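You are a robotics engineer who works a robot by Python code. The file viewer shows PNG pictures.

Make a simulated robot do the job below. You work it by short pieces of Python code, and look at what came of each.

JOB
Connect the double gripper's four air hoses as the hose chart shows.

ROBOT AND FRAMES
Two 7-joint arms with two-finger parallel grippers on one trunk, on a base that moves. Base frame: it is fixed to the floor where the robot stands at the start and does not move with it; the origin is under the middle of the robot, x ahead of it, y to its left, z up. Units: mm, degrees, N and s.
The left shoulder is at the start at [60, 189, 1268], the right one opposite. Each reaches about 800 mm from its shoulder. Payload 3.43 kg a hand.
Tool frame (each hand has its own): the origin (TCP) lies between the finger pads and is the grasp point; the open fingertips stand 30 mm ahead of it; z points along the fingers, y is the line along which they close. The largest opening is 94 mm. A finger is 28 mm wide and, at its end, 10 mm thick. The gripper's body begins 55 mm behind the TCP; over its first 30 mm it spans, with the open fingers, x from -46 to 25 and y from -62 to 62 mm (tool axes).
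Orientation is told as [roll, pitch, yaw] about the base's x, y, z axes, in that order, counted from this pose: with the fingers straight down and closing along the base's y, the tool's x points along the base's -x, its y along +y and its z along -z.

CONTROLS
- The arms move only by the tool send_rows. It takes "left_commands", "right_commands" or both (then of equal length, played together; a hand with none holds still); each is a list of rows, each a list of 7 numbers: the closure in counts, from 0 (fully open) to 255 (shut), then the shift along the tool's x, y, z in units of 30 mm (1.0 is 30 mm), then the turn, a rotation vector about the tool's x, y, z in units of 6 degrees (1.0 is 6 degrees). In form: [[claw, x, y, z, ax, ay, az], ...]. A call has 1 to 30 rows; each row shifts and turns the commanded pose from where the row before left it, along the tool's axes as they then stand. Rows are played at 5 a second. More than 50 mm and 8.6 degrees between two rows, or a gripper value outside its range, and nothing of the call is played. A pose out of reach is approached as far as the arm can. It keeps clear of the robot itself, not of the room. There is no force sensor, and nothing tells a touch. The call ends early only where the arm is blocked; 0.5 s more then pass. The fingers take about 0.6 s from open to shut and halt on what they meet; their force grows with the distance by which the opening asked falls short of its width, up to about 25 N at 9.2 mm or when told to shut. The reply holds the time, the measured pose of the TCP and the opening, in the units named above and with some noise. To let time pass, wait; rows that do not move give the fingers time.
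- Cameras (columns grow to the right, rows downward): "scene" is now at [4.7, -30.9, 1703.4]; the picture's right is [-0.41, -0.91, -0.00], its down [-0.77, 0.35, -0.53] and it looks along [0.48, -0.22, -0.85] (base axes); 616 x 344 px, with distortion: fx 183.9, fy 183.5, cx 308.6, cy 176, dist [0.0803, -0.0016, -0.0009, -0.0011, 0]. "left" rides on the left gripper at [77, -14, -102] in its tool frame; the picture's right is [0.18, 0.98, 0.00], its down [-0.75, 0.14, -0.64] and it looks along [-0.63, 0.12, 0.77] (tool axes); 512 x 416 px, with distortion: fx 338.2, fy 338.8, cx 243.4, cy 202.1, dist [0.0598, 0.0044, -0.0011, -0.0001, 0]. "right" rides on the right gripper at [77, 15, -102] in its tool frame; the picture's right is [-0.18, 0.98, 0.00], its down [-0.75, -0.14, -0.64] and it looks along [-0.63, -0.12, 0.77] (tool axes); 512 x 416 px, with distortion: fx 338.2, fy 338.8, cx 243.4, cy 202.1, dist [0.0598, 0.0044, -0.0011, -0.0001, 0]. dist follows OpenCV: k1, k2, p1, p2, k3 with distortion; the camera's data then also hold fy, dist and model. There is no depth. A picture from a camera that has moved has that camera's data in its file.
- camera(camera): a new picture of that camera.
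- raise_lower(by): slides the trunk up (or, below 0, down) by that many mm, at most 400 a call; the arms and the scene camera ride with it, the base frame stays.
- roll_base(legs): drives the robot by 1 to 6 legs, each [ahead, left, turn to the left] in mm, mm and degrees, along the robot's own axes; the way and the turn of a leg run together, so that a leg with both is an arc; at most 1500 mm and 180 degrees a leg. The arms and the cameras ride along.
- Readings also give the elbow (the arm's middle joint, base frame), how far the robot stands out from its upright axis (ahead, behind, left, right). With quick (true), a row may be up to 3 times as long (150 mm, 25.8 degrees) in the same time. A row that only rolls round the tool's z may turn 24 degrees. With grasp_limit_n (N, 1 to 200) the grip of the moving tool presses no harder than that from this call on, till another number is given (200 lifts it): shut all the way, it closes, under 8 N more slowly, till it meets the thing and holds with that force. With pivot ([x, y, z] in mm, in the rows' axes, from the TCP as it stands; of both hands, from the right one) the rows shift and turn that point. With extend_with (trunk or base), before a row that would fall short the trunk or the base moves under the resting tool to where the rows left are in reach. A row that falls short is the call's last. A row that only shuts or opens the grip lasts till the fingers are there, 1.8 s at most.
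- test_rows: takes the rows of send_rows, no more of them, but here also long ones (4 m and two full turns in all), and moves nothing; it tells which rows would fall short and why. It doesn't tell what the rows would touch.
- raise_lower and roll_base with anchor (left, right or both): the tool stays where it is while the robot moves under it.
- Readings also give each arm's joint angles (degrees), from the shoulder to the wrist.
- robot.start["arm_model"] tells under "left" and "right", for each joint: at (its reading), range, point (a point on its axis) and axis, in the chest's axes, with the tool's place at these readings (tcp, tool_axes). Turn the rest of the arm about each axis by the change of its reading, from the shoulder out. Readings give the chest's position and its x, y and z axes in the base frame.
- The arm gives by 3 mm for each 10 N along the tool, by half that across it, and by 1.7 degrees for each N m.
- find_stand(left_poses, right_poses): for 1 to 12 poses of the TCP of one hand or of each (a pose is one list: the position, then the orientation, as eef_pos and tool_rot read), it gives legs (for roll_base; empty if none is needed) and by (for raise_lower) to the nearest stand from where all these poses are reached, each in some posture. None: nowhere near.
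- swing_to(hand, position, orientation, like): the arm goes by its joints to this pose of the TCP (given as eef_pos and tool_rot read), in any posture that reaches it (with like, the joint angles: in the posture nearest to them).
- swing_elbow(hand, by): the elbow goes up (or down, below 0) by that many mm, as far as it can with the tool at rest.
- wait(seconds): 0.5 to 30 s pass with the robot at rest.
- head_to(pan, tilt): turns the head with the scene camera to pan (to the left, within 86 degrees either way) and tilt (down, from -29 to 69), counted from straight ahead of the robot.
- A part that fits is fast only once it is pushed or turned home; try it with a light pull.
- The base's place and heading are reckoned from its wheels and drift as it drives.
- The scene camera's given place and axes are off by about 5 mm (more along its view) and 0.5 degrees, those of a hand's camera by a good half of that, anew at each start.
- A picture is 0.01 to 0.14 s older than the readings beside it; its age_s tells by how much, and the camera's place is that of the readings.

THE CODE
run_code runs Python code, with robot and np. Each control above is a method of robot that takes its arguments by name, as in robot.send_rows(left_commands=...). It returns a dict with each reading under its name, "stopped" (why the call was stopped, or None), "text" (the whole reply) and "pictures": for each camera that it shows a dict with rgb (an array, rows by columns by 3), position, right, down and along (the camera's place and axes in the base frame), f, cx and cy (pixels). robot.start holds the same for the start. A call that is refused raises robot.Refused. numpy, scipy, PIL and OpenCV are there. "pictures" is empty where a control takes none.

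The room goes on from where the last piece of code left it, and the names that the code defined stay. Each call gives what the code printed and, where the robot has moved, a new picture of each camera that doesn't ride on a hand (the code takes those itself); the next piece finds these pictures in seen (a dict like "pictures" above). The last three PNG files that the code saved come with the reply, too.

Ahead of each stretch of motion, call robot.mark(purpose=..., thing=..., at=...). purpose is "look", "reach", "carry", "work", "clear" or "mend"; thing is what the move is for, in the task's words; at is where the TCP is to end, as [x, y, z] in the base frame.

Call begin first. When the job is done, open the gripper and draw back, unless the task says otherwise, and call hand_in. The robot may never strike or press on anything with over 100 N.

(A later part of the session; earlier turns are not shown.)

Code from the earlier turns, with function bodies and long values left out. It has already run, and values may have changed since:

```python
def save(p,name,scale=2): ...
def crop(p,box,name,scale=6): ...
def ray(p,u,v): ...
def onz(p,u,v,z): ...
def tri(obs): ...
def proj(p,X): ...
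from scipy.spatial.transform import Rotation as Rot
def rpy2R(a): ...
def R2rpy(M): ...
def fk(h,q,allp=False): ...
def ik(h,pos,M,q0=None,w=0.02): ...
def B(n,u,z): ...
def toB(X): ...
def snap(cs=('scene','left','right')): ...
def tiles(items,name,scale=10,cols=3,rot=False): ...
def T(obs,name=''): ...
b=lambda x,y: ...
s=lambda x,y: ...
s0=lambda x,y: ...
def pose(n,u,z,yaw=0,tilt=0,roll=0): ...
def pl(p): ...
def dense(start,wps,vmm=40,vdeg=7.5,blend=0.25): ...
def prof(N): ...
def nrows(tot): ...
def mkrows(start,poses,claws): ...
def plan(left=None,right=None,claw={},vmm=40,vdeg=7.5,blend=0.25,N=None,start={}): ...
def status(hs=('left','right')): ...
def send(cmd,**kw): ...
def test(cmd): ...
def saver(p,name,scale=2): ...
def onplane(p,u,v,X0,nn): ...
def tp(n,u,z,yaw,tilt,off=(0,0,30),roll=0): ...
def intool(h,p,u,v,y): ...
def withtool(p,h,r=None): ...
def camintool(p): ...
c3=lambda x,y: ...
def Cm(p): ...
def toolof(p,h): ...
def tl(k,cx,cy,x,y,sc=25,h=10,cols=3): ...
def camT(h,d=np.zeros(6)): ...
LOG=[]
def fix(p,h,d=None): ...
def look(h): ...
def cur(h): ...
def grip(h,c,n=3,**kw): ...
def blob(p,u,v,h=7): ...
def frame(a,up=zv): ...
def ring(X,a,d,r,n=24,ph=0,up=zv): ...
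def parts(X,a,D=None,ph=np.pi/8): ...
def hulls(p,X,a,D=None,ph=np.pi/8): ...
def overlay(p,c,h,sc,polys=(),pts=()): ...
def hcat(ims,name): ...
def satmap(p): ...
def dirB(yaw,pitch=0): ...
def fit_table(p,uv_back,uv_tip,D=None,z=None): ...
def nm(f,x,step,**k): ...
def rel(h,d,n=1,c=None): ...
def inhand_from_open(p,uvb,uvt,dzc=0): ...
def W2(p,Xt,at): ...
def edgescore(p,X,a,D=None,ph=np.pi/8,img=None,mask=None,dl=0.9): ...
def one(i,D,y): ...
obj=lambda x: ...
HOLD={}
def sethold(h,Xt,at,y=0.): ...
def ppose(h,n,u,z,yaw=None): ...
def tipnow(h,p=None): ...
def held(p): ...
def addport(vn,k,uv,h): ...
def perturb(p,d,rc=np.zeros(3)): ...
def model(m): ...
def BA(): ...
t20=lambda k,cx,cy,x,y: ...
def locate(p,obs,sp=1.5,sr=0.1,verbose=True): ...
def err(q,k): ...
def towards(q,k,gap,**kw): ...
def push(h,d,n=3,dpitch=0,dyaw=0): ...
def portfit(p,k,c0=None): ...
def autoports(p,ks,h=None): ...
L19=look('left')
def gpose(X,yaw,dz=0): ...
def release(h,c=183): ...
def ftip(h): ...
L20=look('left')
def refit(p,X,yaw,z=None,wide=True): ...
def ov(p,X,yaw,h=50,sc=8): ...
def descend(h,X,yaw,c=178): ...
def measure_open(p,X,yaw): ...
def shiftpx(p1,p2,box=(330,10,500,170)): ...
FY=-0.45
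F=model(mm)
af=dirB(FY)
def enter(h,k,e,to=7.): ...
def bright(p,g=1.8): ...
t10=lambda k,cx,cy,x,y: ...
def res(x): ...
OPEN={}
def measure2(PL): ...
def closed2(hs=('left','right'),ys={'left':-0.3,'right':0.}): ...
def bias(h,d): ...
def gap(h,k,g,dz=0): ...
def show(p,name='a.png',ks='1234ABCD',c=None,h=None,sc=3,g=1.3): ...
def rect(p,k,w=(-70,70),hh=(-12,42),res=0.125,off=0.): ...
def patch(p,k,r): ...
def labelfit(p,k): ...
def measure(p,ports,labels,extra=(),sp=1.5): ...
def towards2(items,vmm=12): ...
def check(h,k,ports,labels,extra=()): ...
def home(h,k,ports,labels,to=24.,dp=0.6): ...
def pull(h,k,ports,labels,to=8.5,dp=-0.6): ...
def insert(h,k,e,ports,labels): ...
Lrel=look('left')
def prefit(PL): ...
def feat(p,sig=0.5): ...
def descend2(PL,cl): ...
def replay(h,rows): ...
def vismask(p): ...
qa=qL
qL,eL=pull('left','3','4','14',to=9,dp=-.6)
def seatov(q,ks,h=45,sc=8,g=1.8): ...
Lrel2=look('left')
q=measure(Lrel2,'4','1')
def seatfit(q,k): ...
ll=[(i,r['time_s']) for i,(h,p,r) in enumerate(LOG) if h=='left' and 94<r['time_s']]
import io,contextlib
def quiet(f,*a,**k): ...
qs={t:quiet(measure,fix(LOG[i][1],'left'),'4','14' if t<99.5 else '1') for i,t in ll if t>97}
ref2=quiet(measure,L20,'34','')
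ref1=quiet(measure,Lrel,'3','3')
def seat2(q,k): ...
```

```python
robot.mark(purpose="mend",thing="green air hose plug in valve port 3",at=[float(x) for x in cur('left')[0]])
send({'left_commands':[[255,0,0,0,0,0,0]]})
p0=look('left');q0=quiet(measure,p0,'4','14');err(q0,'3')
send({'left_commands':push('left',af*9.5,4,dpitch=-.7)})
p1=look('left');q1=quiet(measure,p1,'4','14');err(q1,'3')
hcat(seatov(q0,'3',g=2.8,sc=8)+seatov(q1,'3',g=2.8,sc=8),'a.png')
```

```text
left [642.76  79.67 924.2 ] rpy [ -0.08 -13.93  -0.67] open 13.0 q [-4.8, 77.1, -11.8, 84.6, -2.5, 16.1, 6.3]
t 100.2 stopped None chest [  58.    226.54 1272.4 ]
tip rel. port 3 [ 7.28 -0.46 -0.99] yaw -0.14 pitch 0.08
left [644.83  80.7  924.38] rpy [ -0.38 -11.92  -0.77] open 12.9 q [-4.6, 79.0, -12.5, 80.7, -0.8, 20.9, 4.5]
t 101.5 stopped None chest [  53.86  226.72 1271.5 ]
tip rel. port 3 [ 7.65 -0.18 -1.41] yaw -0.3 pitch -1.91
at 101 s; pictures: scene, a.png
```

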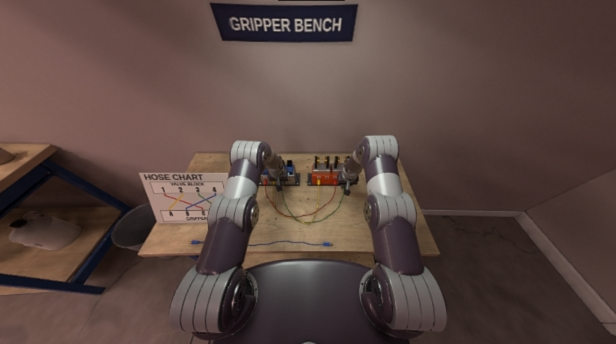

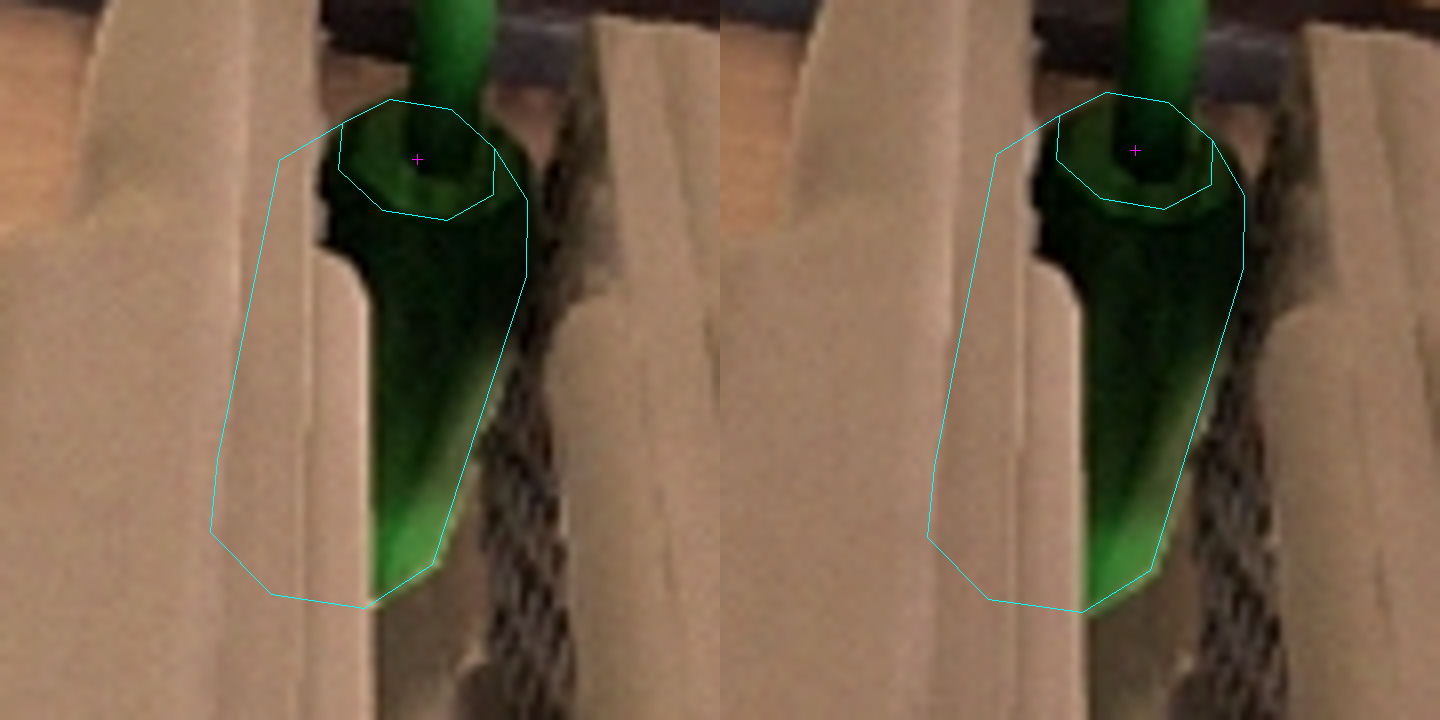

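```python
robot.mark(purpose="clear",thing="green air hose plug",at=[float(x) for x in cur('left')[0]])
send({'left_commands':push('left',-af*10,2)+release('left',188)})
Lrel3=look('left');q=quiet(measure,Lrel3,'4','1');print('gap',{k:seatfit(q,k) for k in '13'},seat2(q,'3'))
hcat(seatov(q,'3',g=2.5,sc=8)+seatov(q,'1',g=1.3,sc=8),'a.png')
qR,eR=check('right','D','B','BC')
```

```text
left [643.02  78.61 923.24] rpy [ -0.12 -13.33  -0.77] open 24.7 q [-4.7, 77.4, -11.6, 83.8, -2.0, 17.0, 5.7]
t 102.5 stopped None chest [  57.32  225.95 1270.4 ]
gap {'1': 0.2, '3': 0.4} [-2.74  7.18 -2.15]
  port B [429.11 179.74] 1.019 47.7
  label B [450.22 222.46] 0.969 1.0
  label C [347.98 235.05] 0.985 1.0
cam shift [ 0.58 -2.24  0.55] [-0.05 -0.02  0.01] res [-1.24 -0.03  1.04  0.43  0.5  -0.41]
tip rel. port D [-6.67  0.99  0.09] yaw 0.31 pitch -0.08
at 103 s; pictures: scene, a.png, r.png
```

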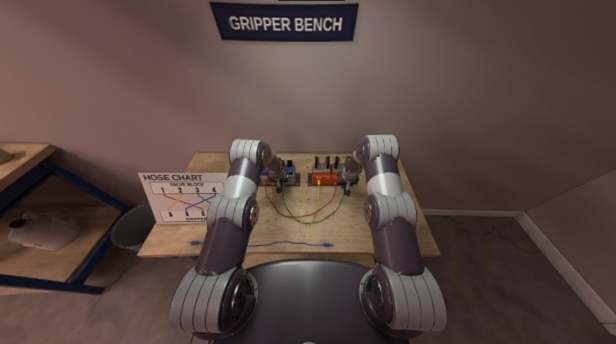

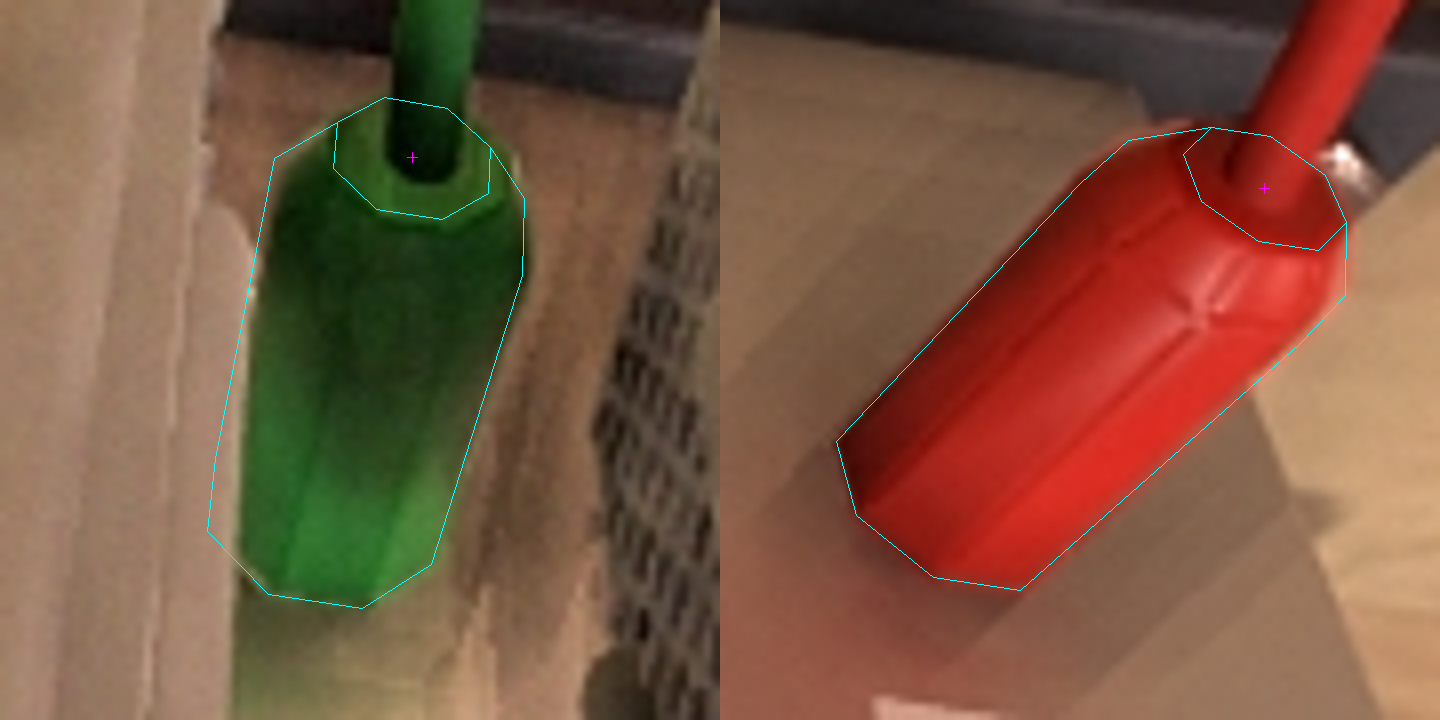

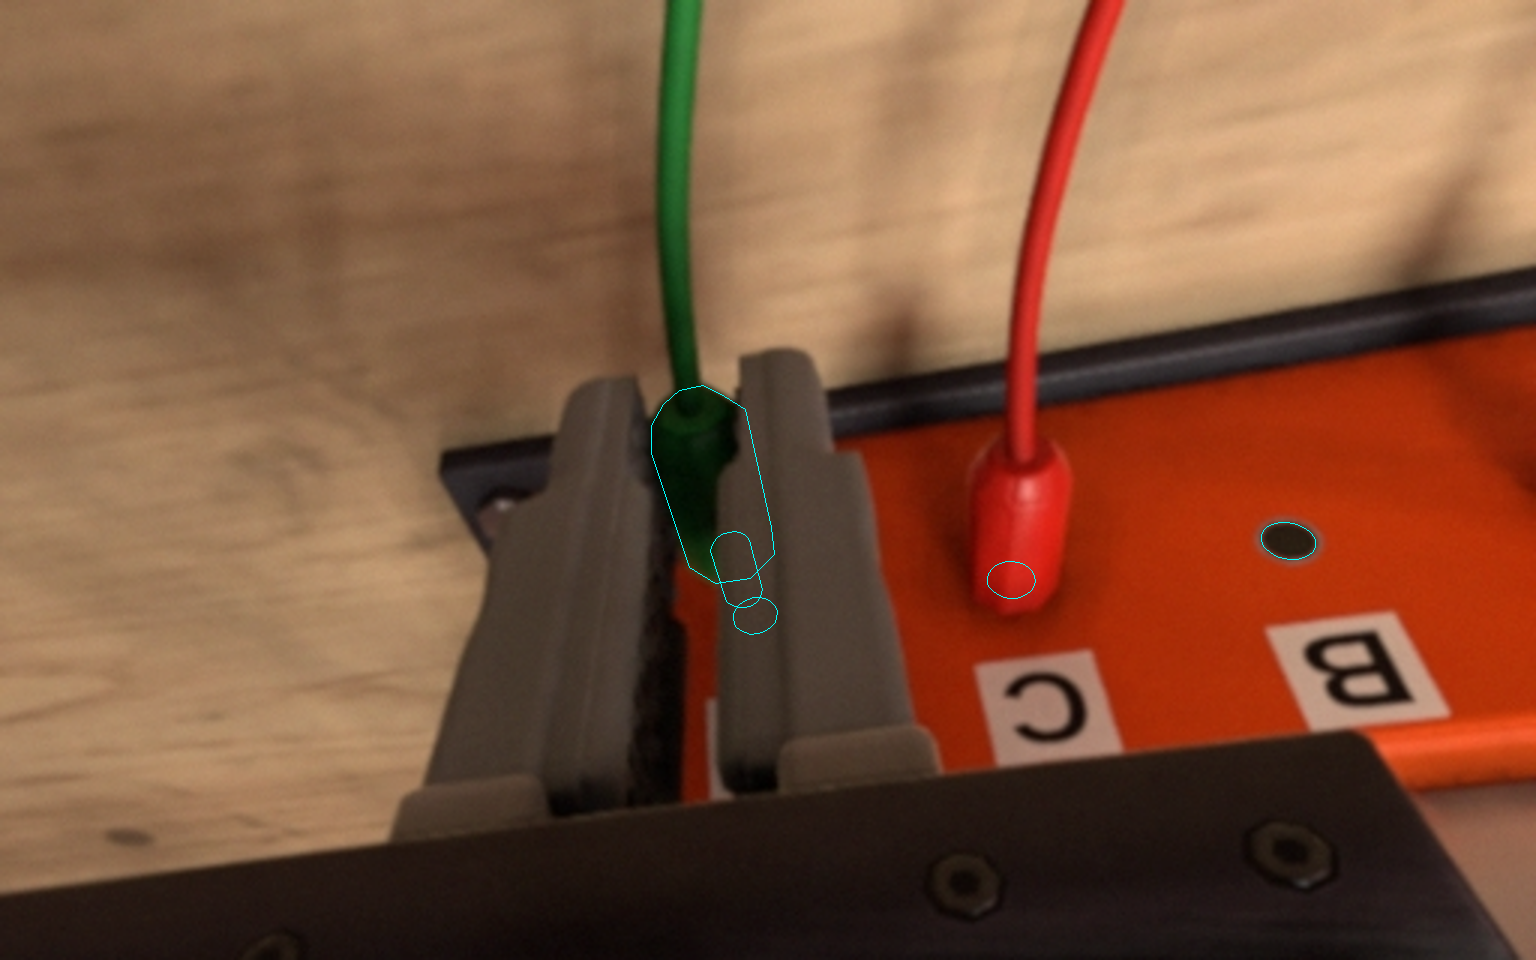

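```python
def insert(h,k,e,ports,labels):
    enter(h,k,e);q,e=check(h,k,ports,labels)
    if e[0]<3.2 or abs(e[1])>1.6 or abs(e[2])>1.6: print('NOT ENTERED');return q,e
    q,e=home(h,k,ports,labels,to=23.5)
    if e[0]<11.6: print('NOT HOME');return q,e
    return pull(h,k,ports,labels)
THING="green air hose plug into gripper port D"
qR,eR=insert('right','D',eR+[0,0.15,0.3],'B','BC')
hcat(seatov(qR,'DC',g=2.5,sc=8),'a.png')
```

```text
right [637.29 414.65 926.09] rpy [  0.14 -13.24  -0.38] open 12.6 q [-0.2, 76.5, -12.2, 86.9, 0.0, 15.5, 0.5]
t 103.8 stopped None chest [  56.94  226.32 1270.4 ]
  port B [434.6 162.3] 1.025 48.9
  label B [457.68 206.44] 0.971 1.0
  label C [347.47 220.76] 0.984 1.0
cam shift [ 0.34 -1.33 -0.44] [-0.12  0.01 -0.  ] res [-1.75  0.1   1.51  0.11  0.55 -0.27]
tip rel. port D [ 6.44 -0.31 -0.43] yaw 0.1 pitch -0.3
right [643.56 414.19 924.6 ] rpy [ -0.07 -12.57  -0.36] open 12.6 q [-0.1, 78.8, -13.0, 82.2, -0.2, 19.4, 0.6]
t 105.0 stopped None chest [  52.24  223.82 1271.5 ]
  port B [439.94 152.16] 1.022 51.2
  label B [464.85 196.75] 0.972 1.0
  label C [349.21 212.14] 0.981 1.0
cam shift [ 1.31 -0.75  0.96] [-0.08 -0.04 -0.03] res [-1.37  0.26  1.29  0.26  0.31 -0.53]
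tip rel. port D [13.42 -0.16 -0.91] yaw 0.04 pitch -0.94
right [642.43 414.7  924.52] rpy [ -0.01 -14.05  -0.58] open 12.6 q [-0.2, 76.6, -11.9, 86.1, -0.6, 14.9, 1.2]
t 105.9 stopped None chest [  60.81  225.49 1270.9 ]
  port B [440.15 152.5 ] 1.03 49.6
  label B [464.55 198.09] 0.972 1.0
  label C [349.17 213.45] 0.981 1.0
cam shift [ 1.49 -1.32  0.25] [-0.11 -0.01 -0.01] res [-1.47  0.03  1.15  0.15  0.61 -0.17]
tip rel. port D [13.12 -0.08 -0.74] yaw -0.14 pitch 0.52
at 106 s; pictures: scene, r.png, a.png
```

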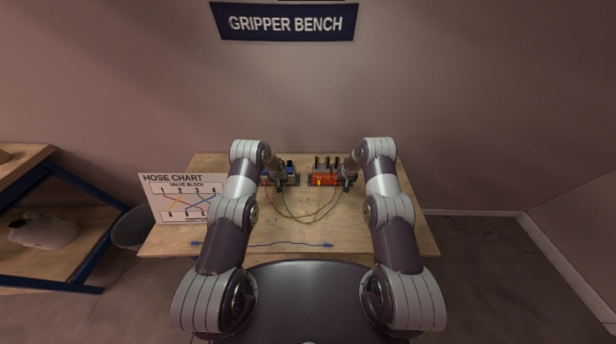

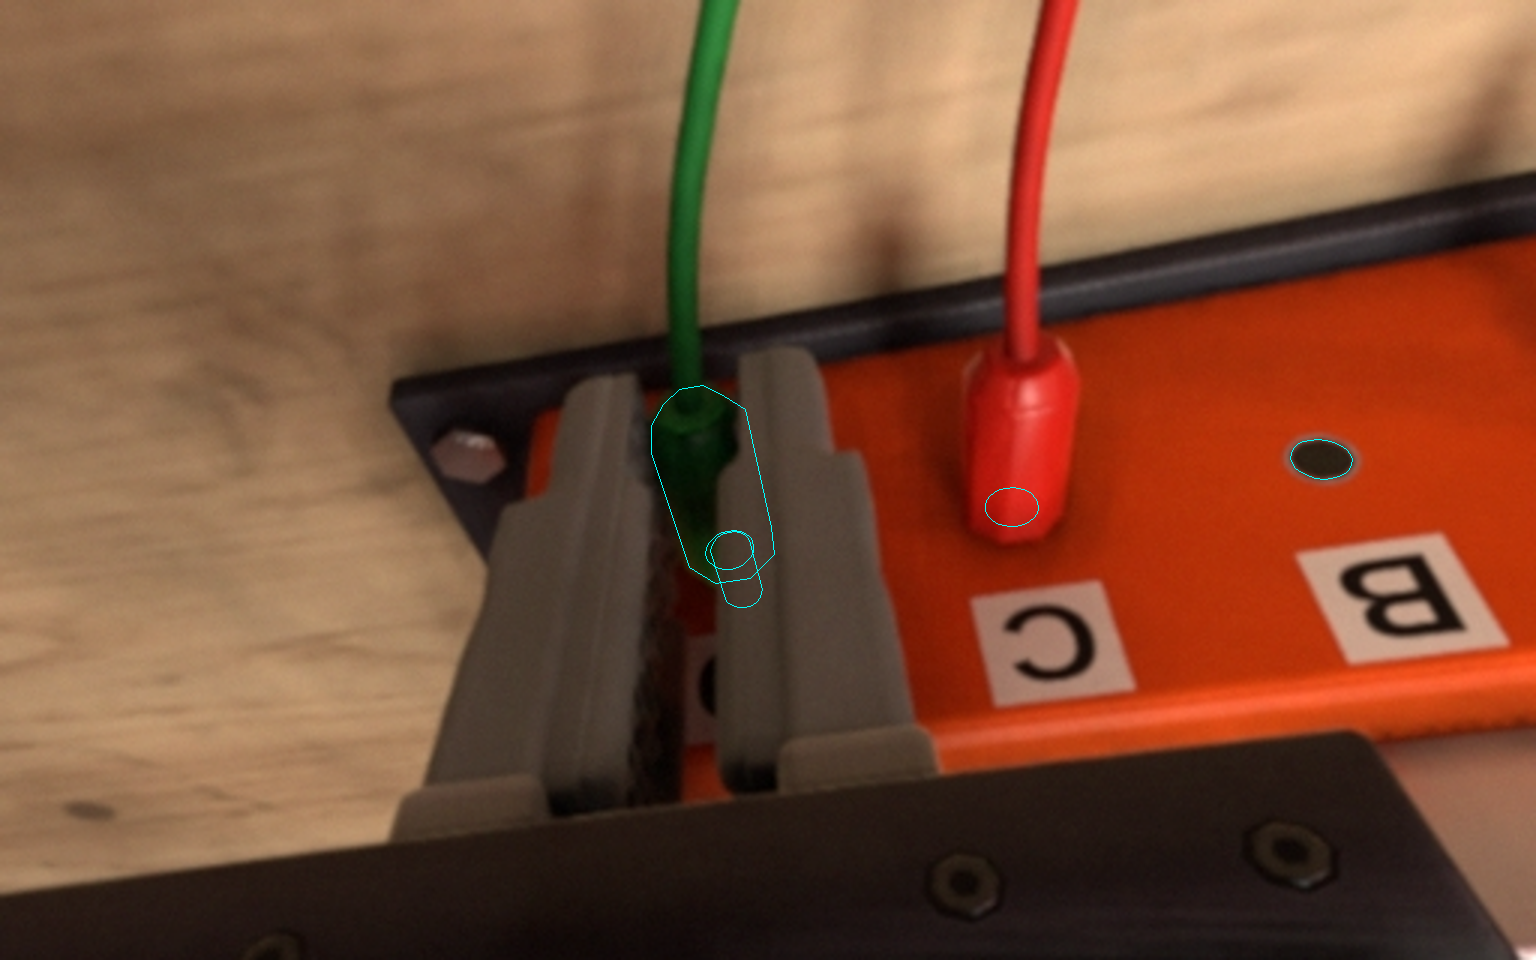

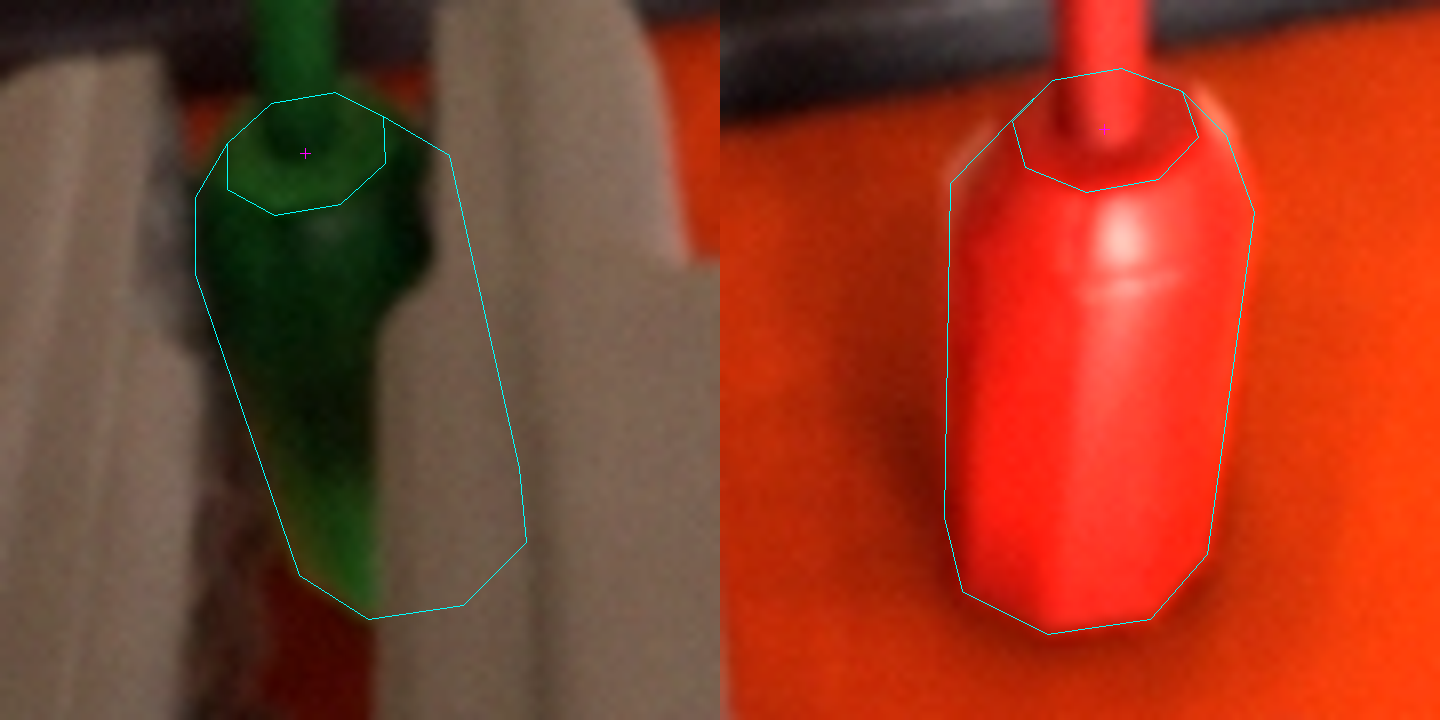

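```python
robot.mark(purpose="clear",thing="green air hose plug",at=[float(x) for x in cur('right')[0]])
send({'right_commands':release('right',188)})
Rrel2=look('right');q=quiet(measure,Rrel2,'B','BC');print('gap',{k:seatfit(q,k) for k in 'CD'});hcat(seatov(q,'D',g=2.5,sc=8),'a.png')
Xb,yb=fit_table(OPEN['right'][0],(20,10),(50,80),z=856.2) if False else (None,None)
po=OPEN['right'][0];print('blue pin tip',toB(onz(po,87/1.75,140/1.75,856.2)),'shoulder',toB(onz(po,48/1.75,72/1.75,856.2)),'edge',toB(onz(po,4/1.75,165/1.75,849.4)))
XL,yL=np.array([358,-297,857.6]),87.;XR,yR=np.array([335,322,856.]),-91.
fL,fR=ftip('left'),ftip('right')
WL=[tp(fL[0]-8,fL[1],fL[2]+42,0,14),tp(470,10,960,40,14),tp(365,-130,945,78,14),gpose(XL,yL,45)]
WR=[tp(fR[0]-8,fR[1],fR[2]+42,0,14),tp(470,360,960,-50,14),gpose(XR,yR,45)]
cmd=plan(left=WL,right=WR,claw={'left':188,'right':188},vmm=38,blend=.15)
for h in ('left','right'):
    for rw in cmd[h+'_commands'][5:]: rw[0]=170.
test(cmd)
test(plan(right=WR+[gpose(XR,yR,-3)],left=WL+[gpose(XL,yL,-2)]))
```

```text
right [639.18 413.49 923.26] rpy [  0.03 -13.5    0.  ] open 24.9 q [-0.2, 76.6, -11.8, 86.2, 0.1, 15.3, 0.0]
t 107.1 stopped None chest [  58.15  225.07 1272.  ]
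gap {'C': -0.1, 'D': 1.0}
blue pin tip [335.71 336.63 856.2 ] shoulder [337.5  323.89 856.2 ] edge [311.49 342.89 849.4 ]
18 rows: every row is in reach
19 rows: every row is in reach
at 107 s; pictures: scene, a.png
```

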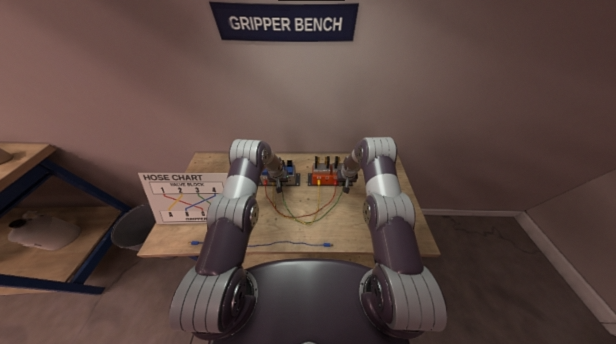

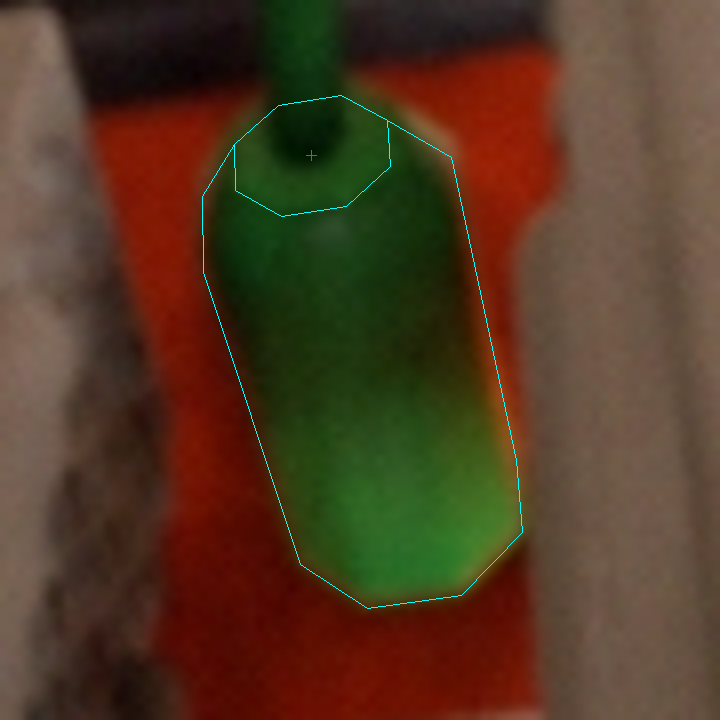

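```python
XR=np.array([337,324,856.])
WR[-1]=gpose(XR,yR,45)
cmd=plan(left=WL,right=WR,claw={'left':188,'right':188},vmm=38,blend=.15)
for h in ('left','right'):
    for rw in cmd[h+'_commands'][5:]: rw[0]=170.
THING="blue air hose's two plugs"
robot.mark(purpose="reach",thing=THING,at=[float(x) for x in gpose(XL,yL)[0]])
send(cmd)
```

```text
left [ 356.88 -271.44  930.65] rpy [  0.41 -13.77  87.09] open 31.6 q [47.2, 38.1, 39.6, 89.8, -77.9, 9.1, 116.8]
right [338.11 299.44 930.08] rpy [  0.02 -13.79 -91.  ] open 31.8 q [-36.0, 25.8, 54.3, 97.6, -46.8, 15.2, 173.6]
t 111.9 stopped None chest [  56.44  222.74 1262.  ]
at 112 s; pictures: scene
```

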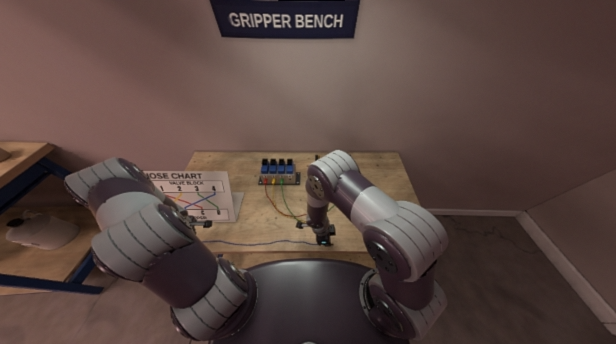

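```python
PL=prefit({'left':(XL,yL),'right':(XR,yR)})
```

```text
left [ 358.51 -296.21  857.6 ] 88.0
right [335.44 323.27 856.  ] -92.1
at 112 s; pictures: a.png, b.png
```

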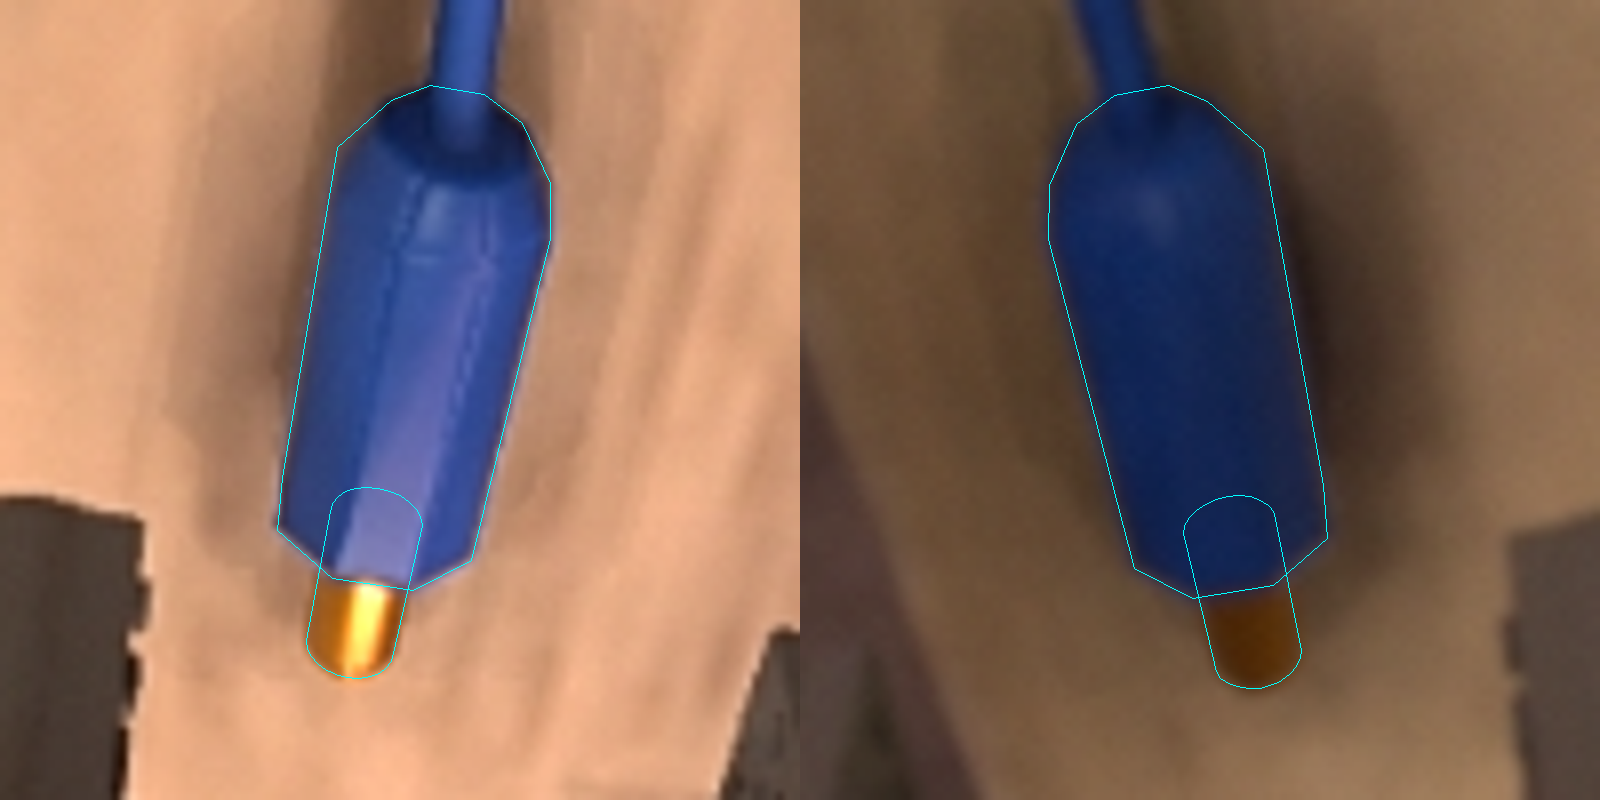

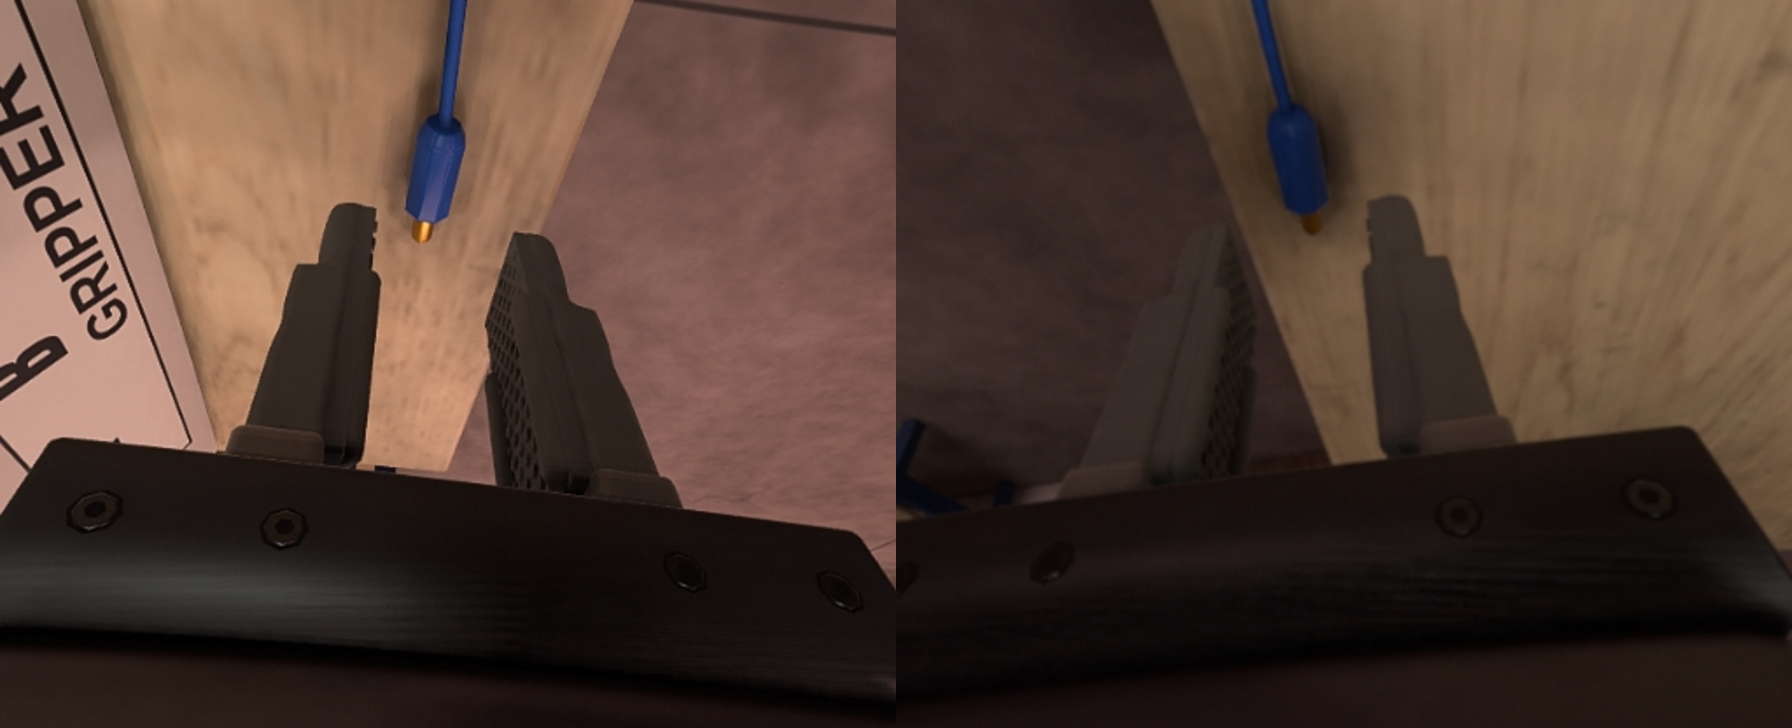

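```python
BACK=17.0
PL['right']=(PL['right'][0],-91.5)
DZ={'left':-1.0,'right':-2.6}
t=robot.test_rows(**plan(**{h:[gpose(*PL[h],18),gpose(*PL[h],DZ[h])] for h in PL},vmm=20,blend=.1))['text'];print(t)
if 'every row' in t: descend2(PL,{'left':180,'right':183})
```

```text
every row is in reach
target left [ 357.68 -271.97  882.  ]
target right [336.08 299.02 880.4 ]
left [ 357.52 -272.51  883.3 ] rpy [  0.05 -13.91  87.73] open 27.5 q [47.2, 41.8, 50.7, 75.4, -82.0, 9.0, 121.6]
right [334.57 299.66 883.12] rpy [ -0.01 -13.93 -91.63] open 26.8 q [-36.4, 29.0, 67.0, 81.9, -45.8, 15.4, 173.5]
t 113.0 stopped None chest [  55.73  224.44 1262.7 ]
at 113 s; pictures: scene
```

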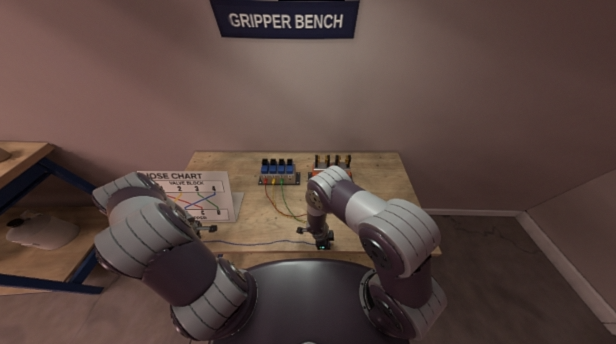

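```python
measure2(PL)
```

```text
corner z 850.62 plug [ 358.22 -296.93  857.42] 88.0 tool [-17.49   0.24  31.  ] [-97.06   0.47  24.05]
corner z 850.43 plug [335.1  322.62 857.23] -92.3 tool [-16.02   1.2   30.65] [-97.05  -1.09  24.07]
at 113 s; pictures: a.png, b.png
```

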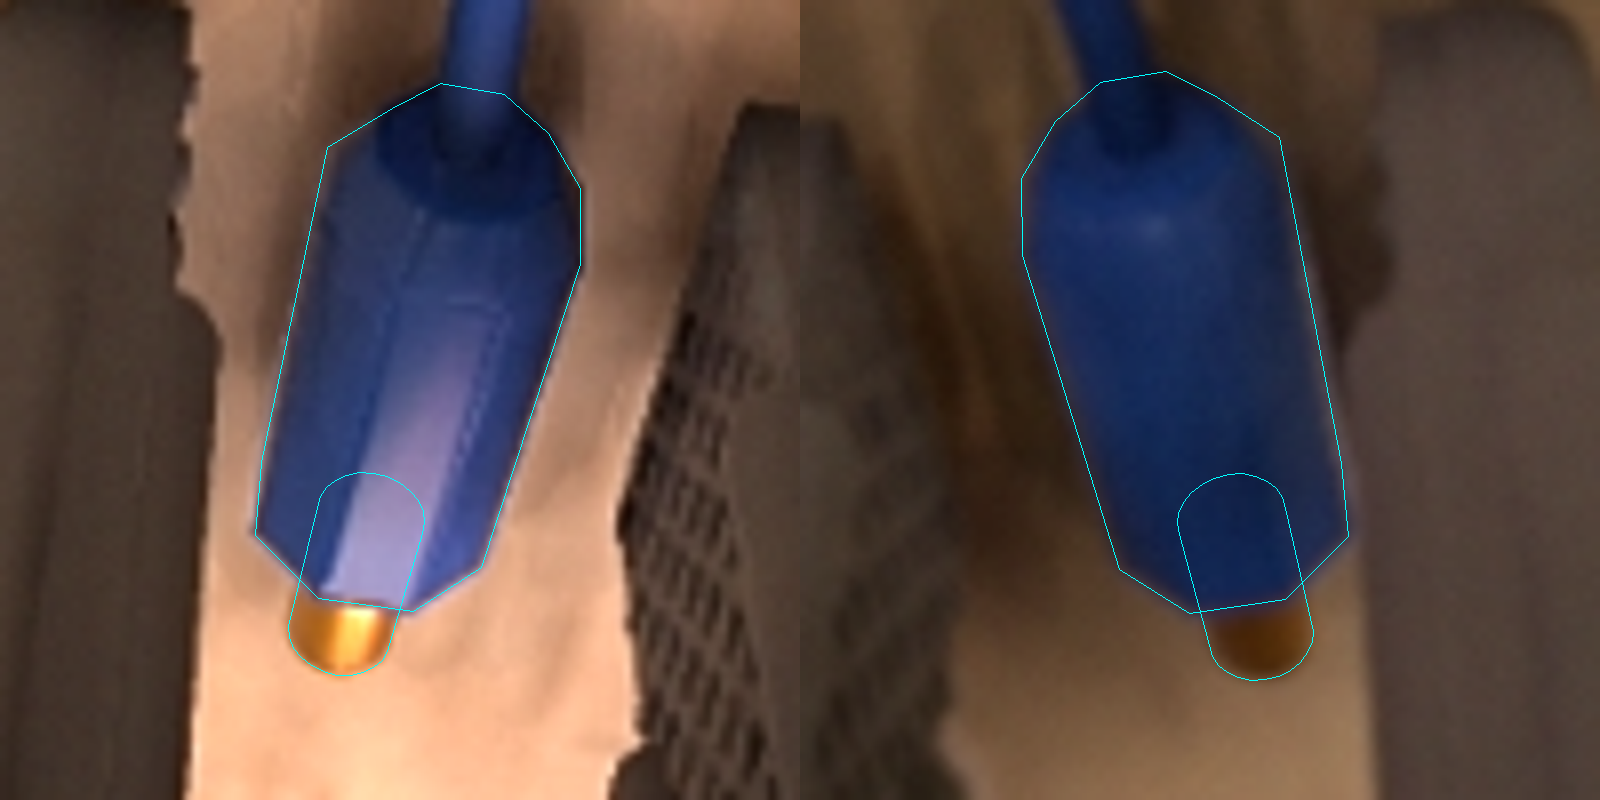

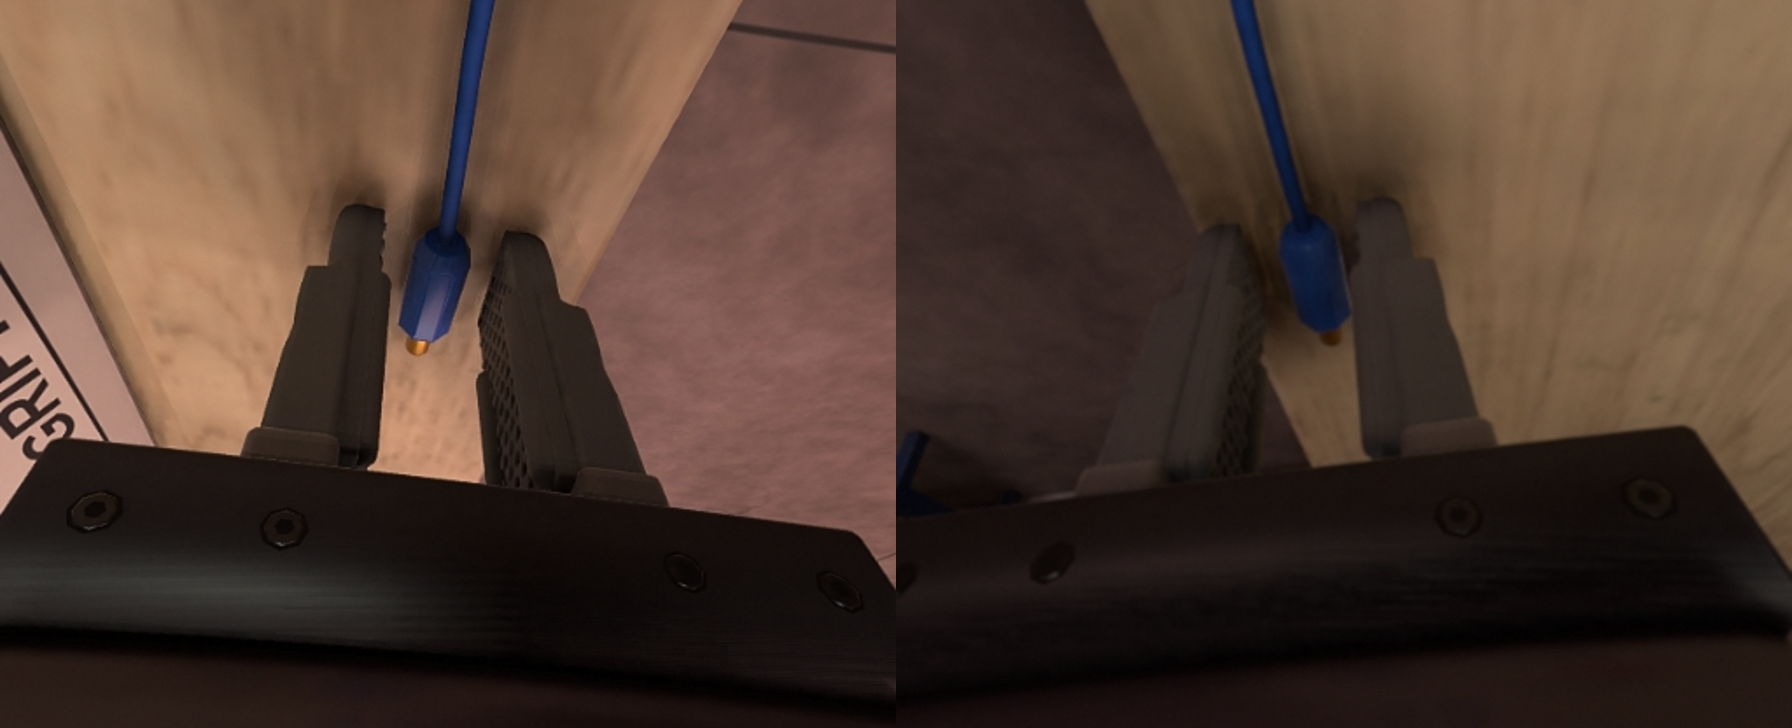

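```python
robot.mark(purpose="reach", thing="blue hose's two plugs", at=[357.5,-272.5,883.3])
send({'left_commands':[[255,0,0,0,0,0,0]],'right_commands':[[255,0,0,0,0,0,0]]})
closed2()
status()
```

```text
left [ 356.12 -272.51  883.73] rpy [  0.05 -14.44  88.27] open 12.9 q [46.9, 40.9, 52.4, 74.4, -82.4, 9.5, 122.6]
right [333.96 299.42 883.04] rpy [ -0.02 -13.88 -91.62] open 12.7 q [-36.4, 28.8, 67.1, 81.8, -45.7, 15.4, 173.4]
t 113.6 stopped None chest [  55.42  224.46 1262.4 ]
{'X': array([-17.49,  -0.3 ,  31.  ]), 'a': array([-0.97,  0.  ,  0.24]), 'tip': array([-29.72,  -0.3 ,  34.03]), 'tilt': np.float64(13.91381164213988)}
left shift [-0.99 -0.49] [-0.46 -1.37]
{'X': array([-16.02,   0.  ,  30.65]), 'a': array([-0.97, -0.  ,  0.24]), 'tip': array([-28.25,   0.  ,  33.68]), 'tilt': np.float64(13.930565849611442)}
right shift [0.76 0.13] [1.04 0.03]
left [ 356.12 -272.51  883.73] rpy [  0.05 -14.44  88.27] open 12.9 q [46.9, 40.9, 52.4, 74.4, -82.4, 9.5, 122.6]
right [333.96 299.42 883.04] rpy [ -0.02 -13.88 -91.62] open 12.7 q [-36.4, 28.8, 67.1, 81.8, -45.7, 15.4, 173.4]
t 113.6 stopped None chest [  55.42  224.46 1262.4 ]
at 114 s; pictures: scene, a.png
```

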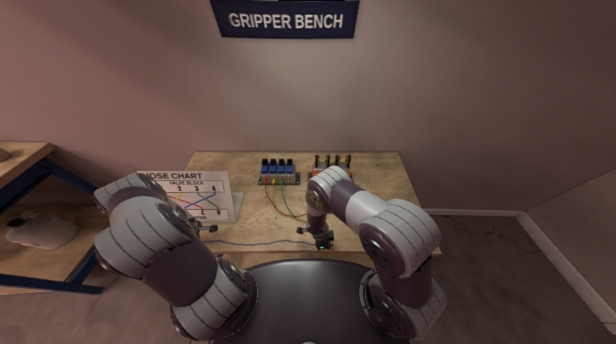

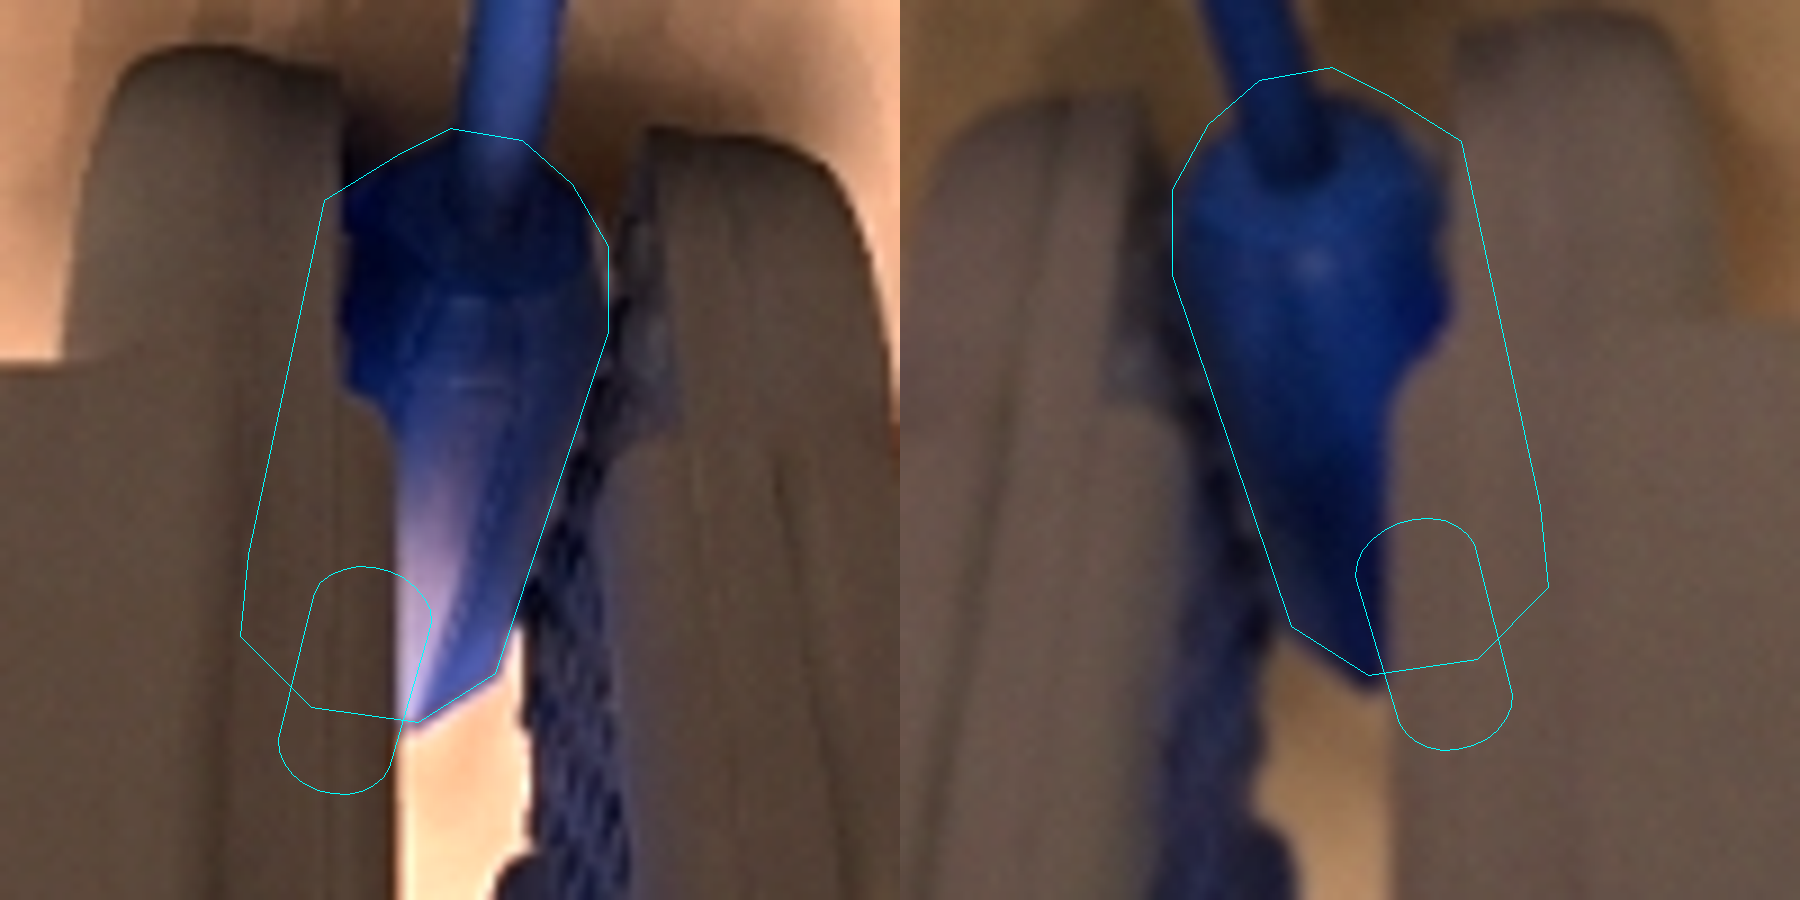

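```python
bias('left',np.array([0,0,-.3])); bias('left',HOLD['left']['a']*0.5); bias('right',HOLD['right']['a']*1.2)
tL,tR=tipnow('left'),tipnow('right');print(tL,tR)
WL=[ppose('left',tL[0],tL[1]+15,tL[2]+45,88),ppose('left',390,-70,950,66),ppose('left',550,90,945,20),gap('left','4',22,3)]
WR=[ppose('right',tR[0]+3,tR[1]-3,tR[2]+45,-86),ppose('right',400,350,950,-62),ppose('right',555,340,945,-20),gap('right','B',22,3)]
cmd=plan(left=WL,right=WR,vmm=32); test(cmd)
a_=replay('left',cmd['left_commands']);b_=replay('right',cmd['right_commands'])
print(np.round(np.linalg.norm(a_-b_,axis=1)))
def replayP(h,rows,off):
    p,M=cur(h);o=[]
    for r_ in rows:
        p=p+M@np.array(r_[1:4])*30;M=M@Rot.from_rotvec(np.radians(np.array(r_[4:])*6)).as_matrix();o.append(p+M@np.array(off))
    return np.array(o)
cl=replayP('left',cmd['left_commands'],[77,-14,-102]);cr=replayP('right',cmd['right_commands'],[77,15,-102])
print('cams',np.round(np.linalg.norm(cl-cr,axis=1)))
print(np.round([toB(x) for x in replayP('left',cmd['left_commands'],[0,0,30])]).tolist())
print(np.round([toB(x) for x in replayP('right',cmd['right_commands'],[0,0,30])]).tolist())
S=seen['scene'];crop(S,(170,140,410,270),'a.png',7)
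```

```text
[ 357.53 -310.18  858.48] [332.91 336.11 857.13]
20 rows: every row is in reach
[556. 544. 522. 495. 469. 443. 417. 389. 363. 339. 318. 298. 277. 257.
 237. 222. 214. 208. 204. 202.]
cams [368. 355. 333. 306. 281. 257. 233. 209. 187. 171. 161. 153. 147. 143.
 140. 142. 150. 161. 169. 173.]
[[356.0, -276.0, 868.0], [357.0, -263.0, 889.0], [359.0, -240.0, 904.0], [361.0, -210.0, 911.0], [364.0, -179.0, 918.0], [367.0, -148.0, 924.0], [370.0, -117.0, 931.0], [373.0, -86.0, 937.0], [378.0, -57.0, 943.0], [392.0, -30.0, 946.0], [414.0, -7.0, 945.0], [437.0, 16.0, 944.0], [460.0, 39.0, 944.0], [483.0, 62.0, 943.0], [506.0, 84.0, 941.0], [532.0, 100.0, 936.0], [559.0, 109.0, 925.0], [588.0, 116.0, 913.0], [609.0, 121.0, 904.0], [619.0, 124.0, 900.0]]
[[334.0, 306.0, 864.0], [335.0, 305.0, 883.0], [341.0, 307.0, 900.0], [350.0, 310.0, 914.0], [362.0, 315.0, 924.0], [374.0, 319.0, 935.0], [388.0, 322.0, 942.0], [404.0, 325.0, 945.0], [422.0, 326.0, 946.0], [440.0, 327.0, 945.0], [459.0, 327.0, 944.0], [477.0, 328.0, 944.0], [495.0, 329.0, 943.0], [514.0, 329.0, 941.0], [533.0, 329.0, 937.0], [553.0, 329.0, 930.0], [575.0, 328.0, 920.0], [596.0, 327.0, 911.0], [612.0, 326.0, 903.0], [619.0, 326.0, 900.0]]
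at 114 s; pictures: scene, a.png
```

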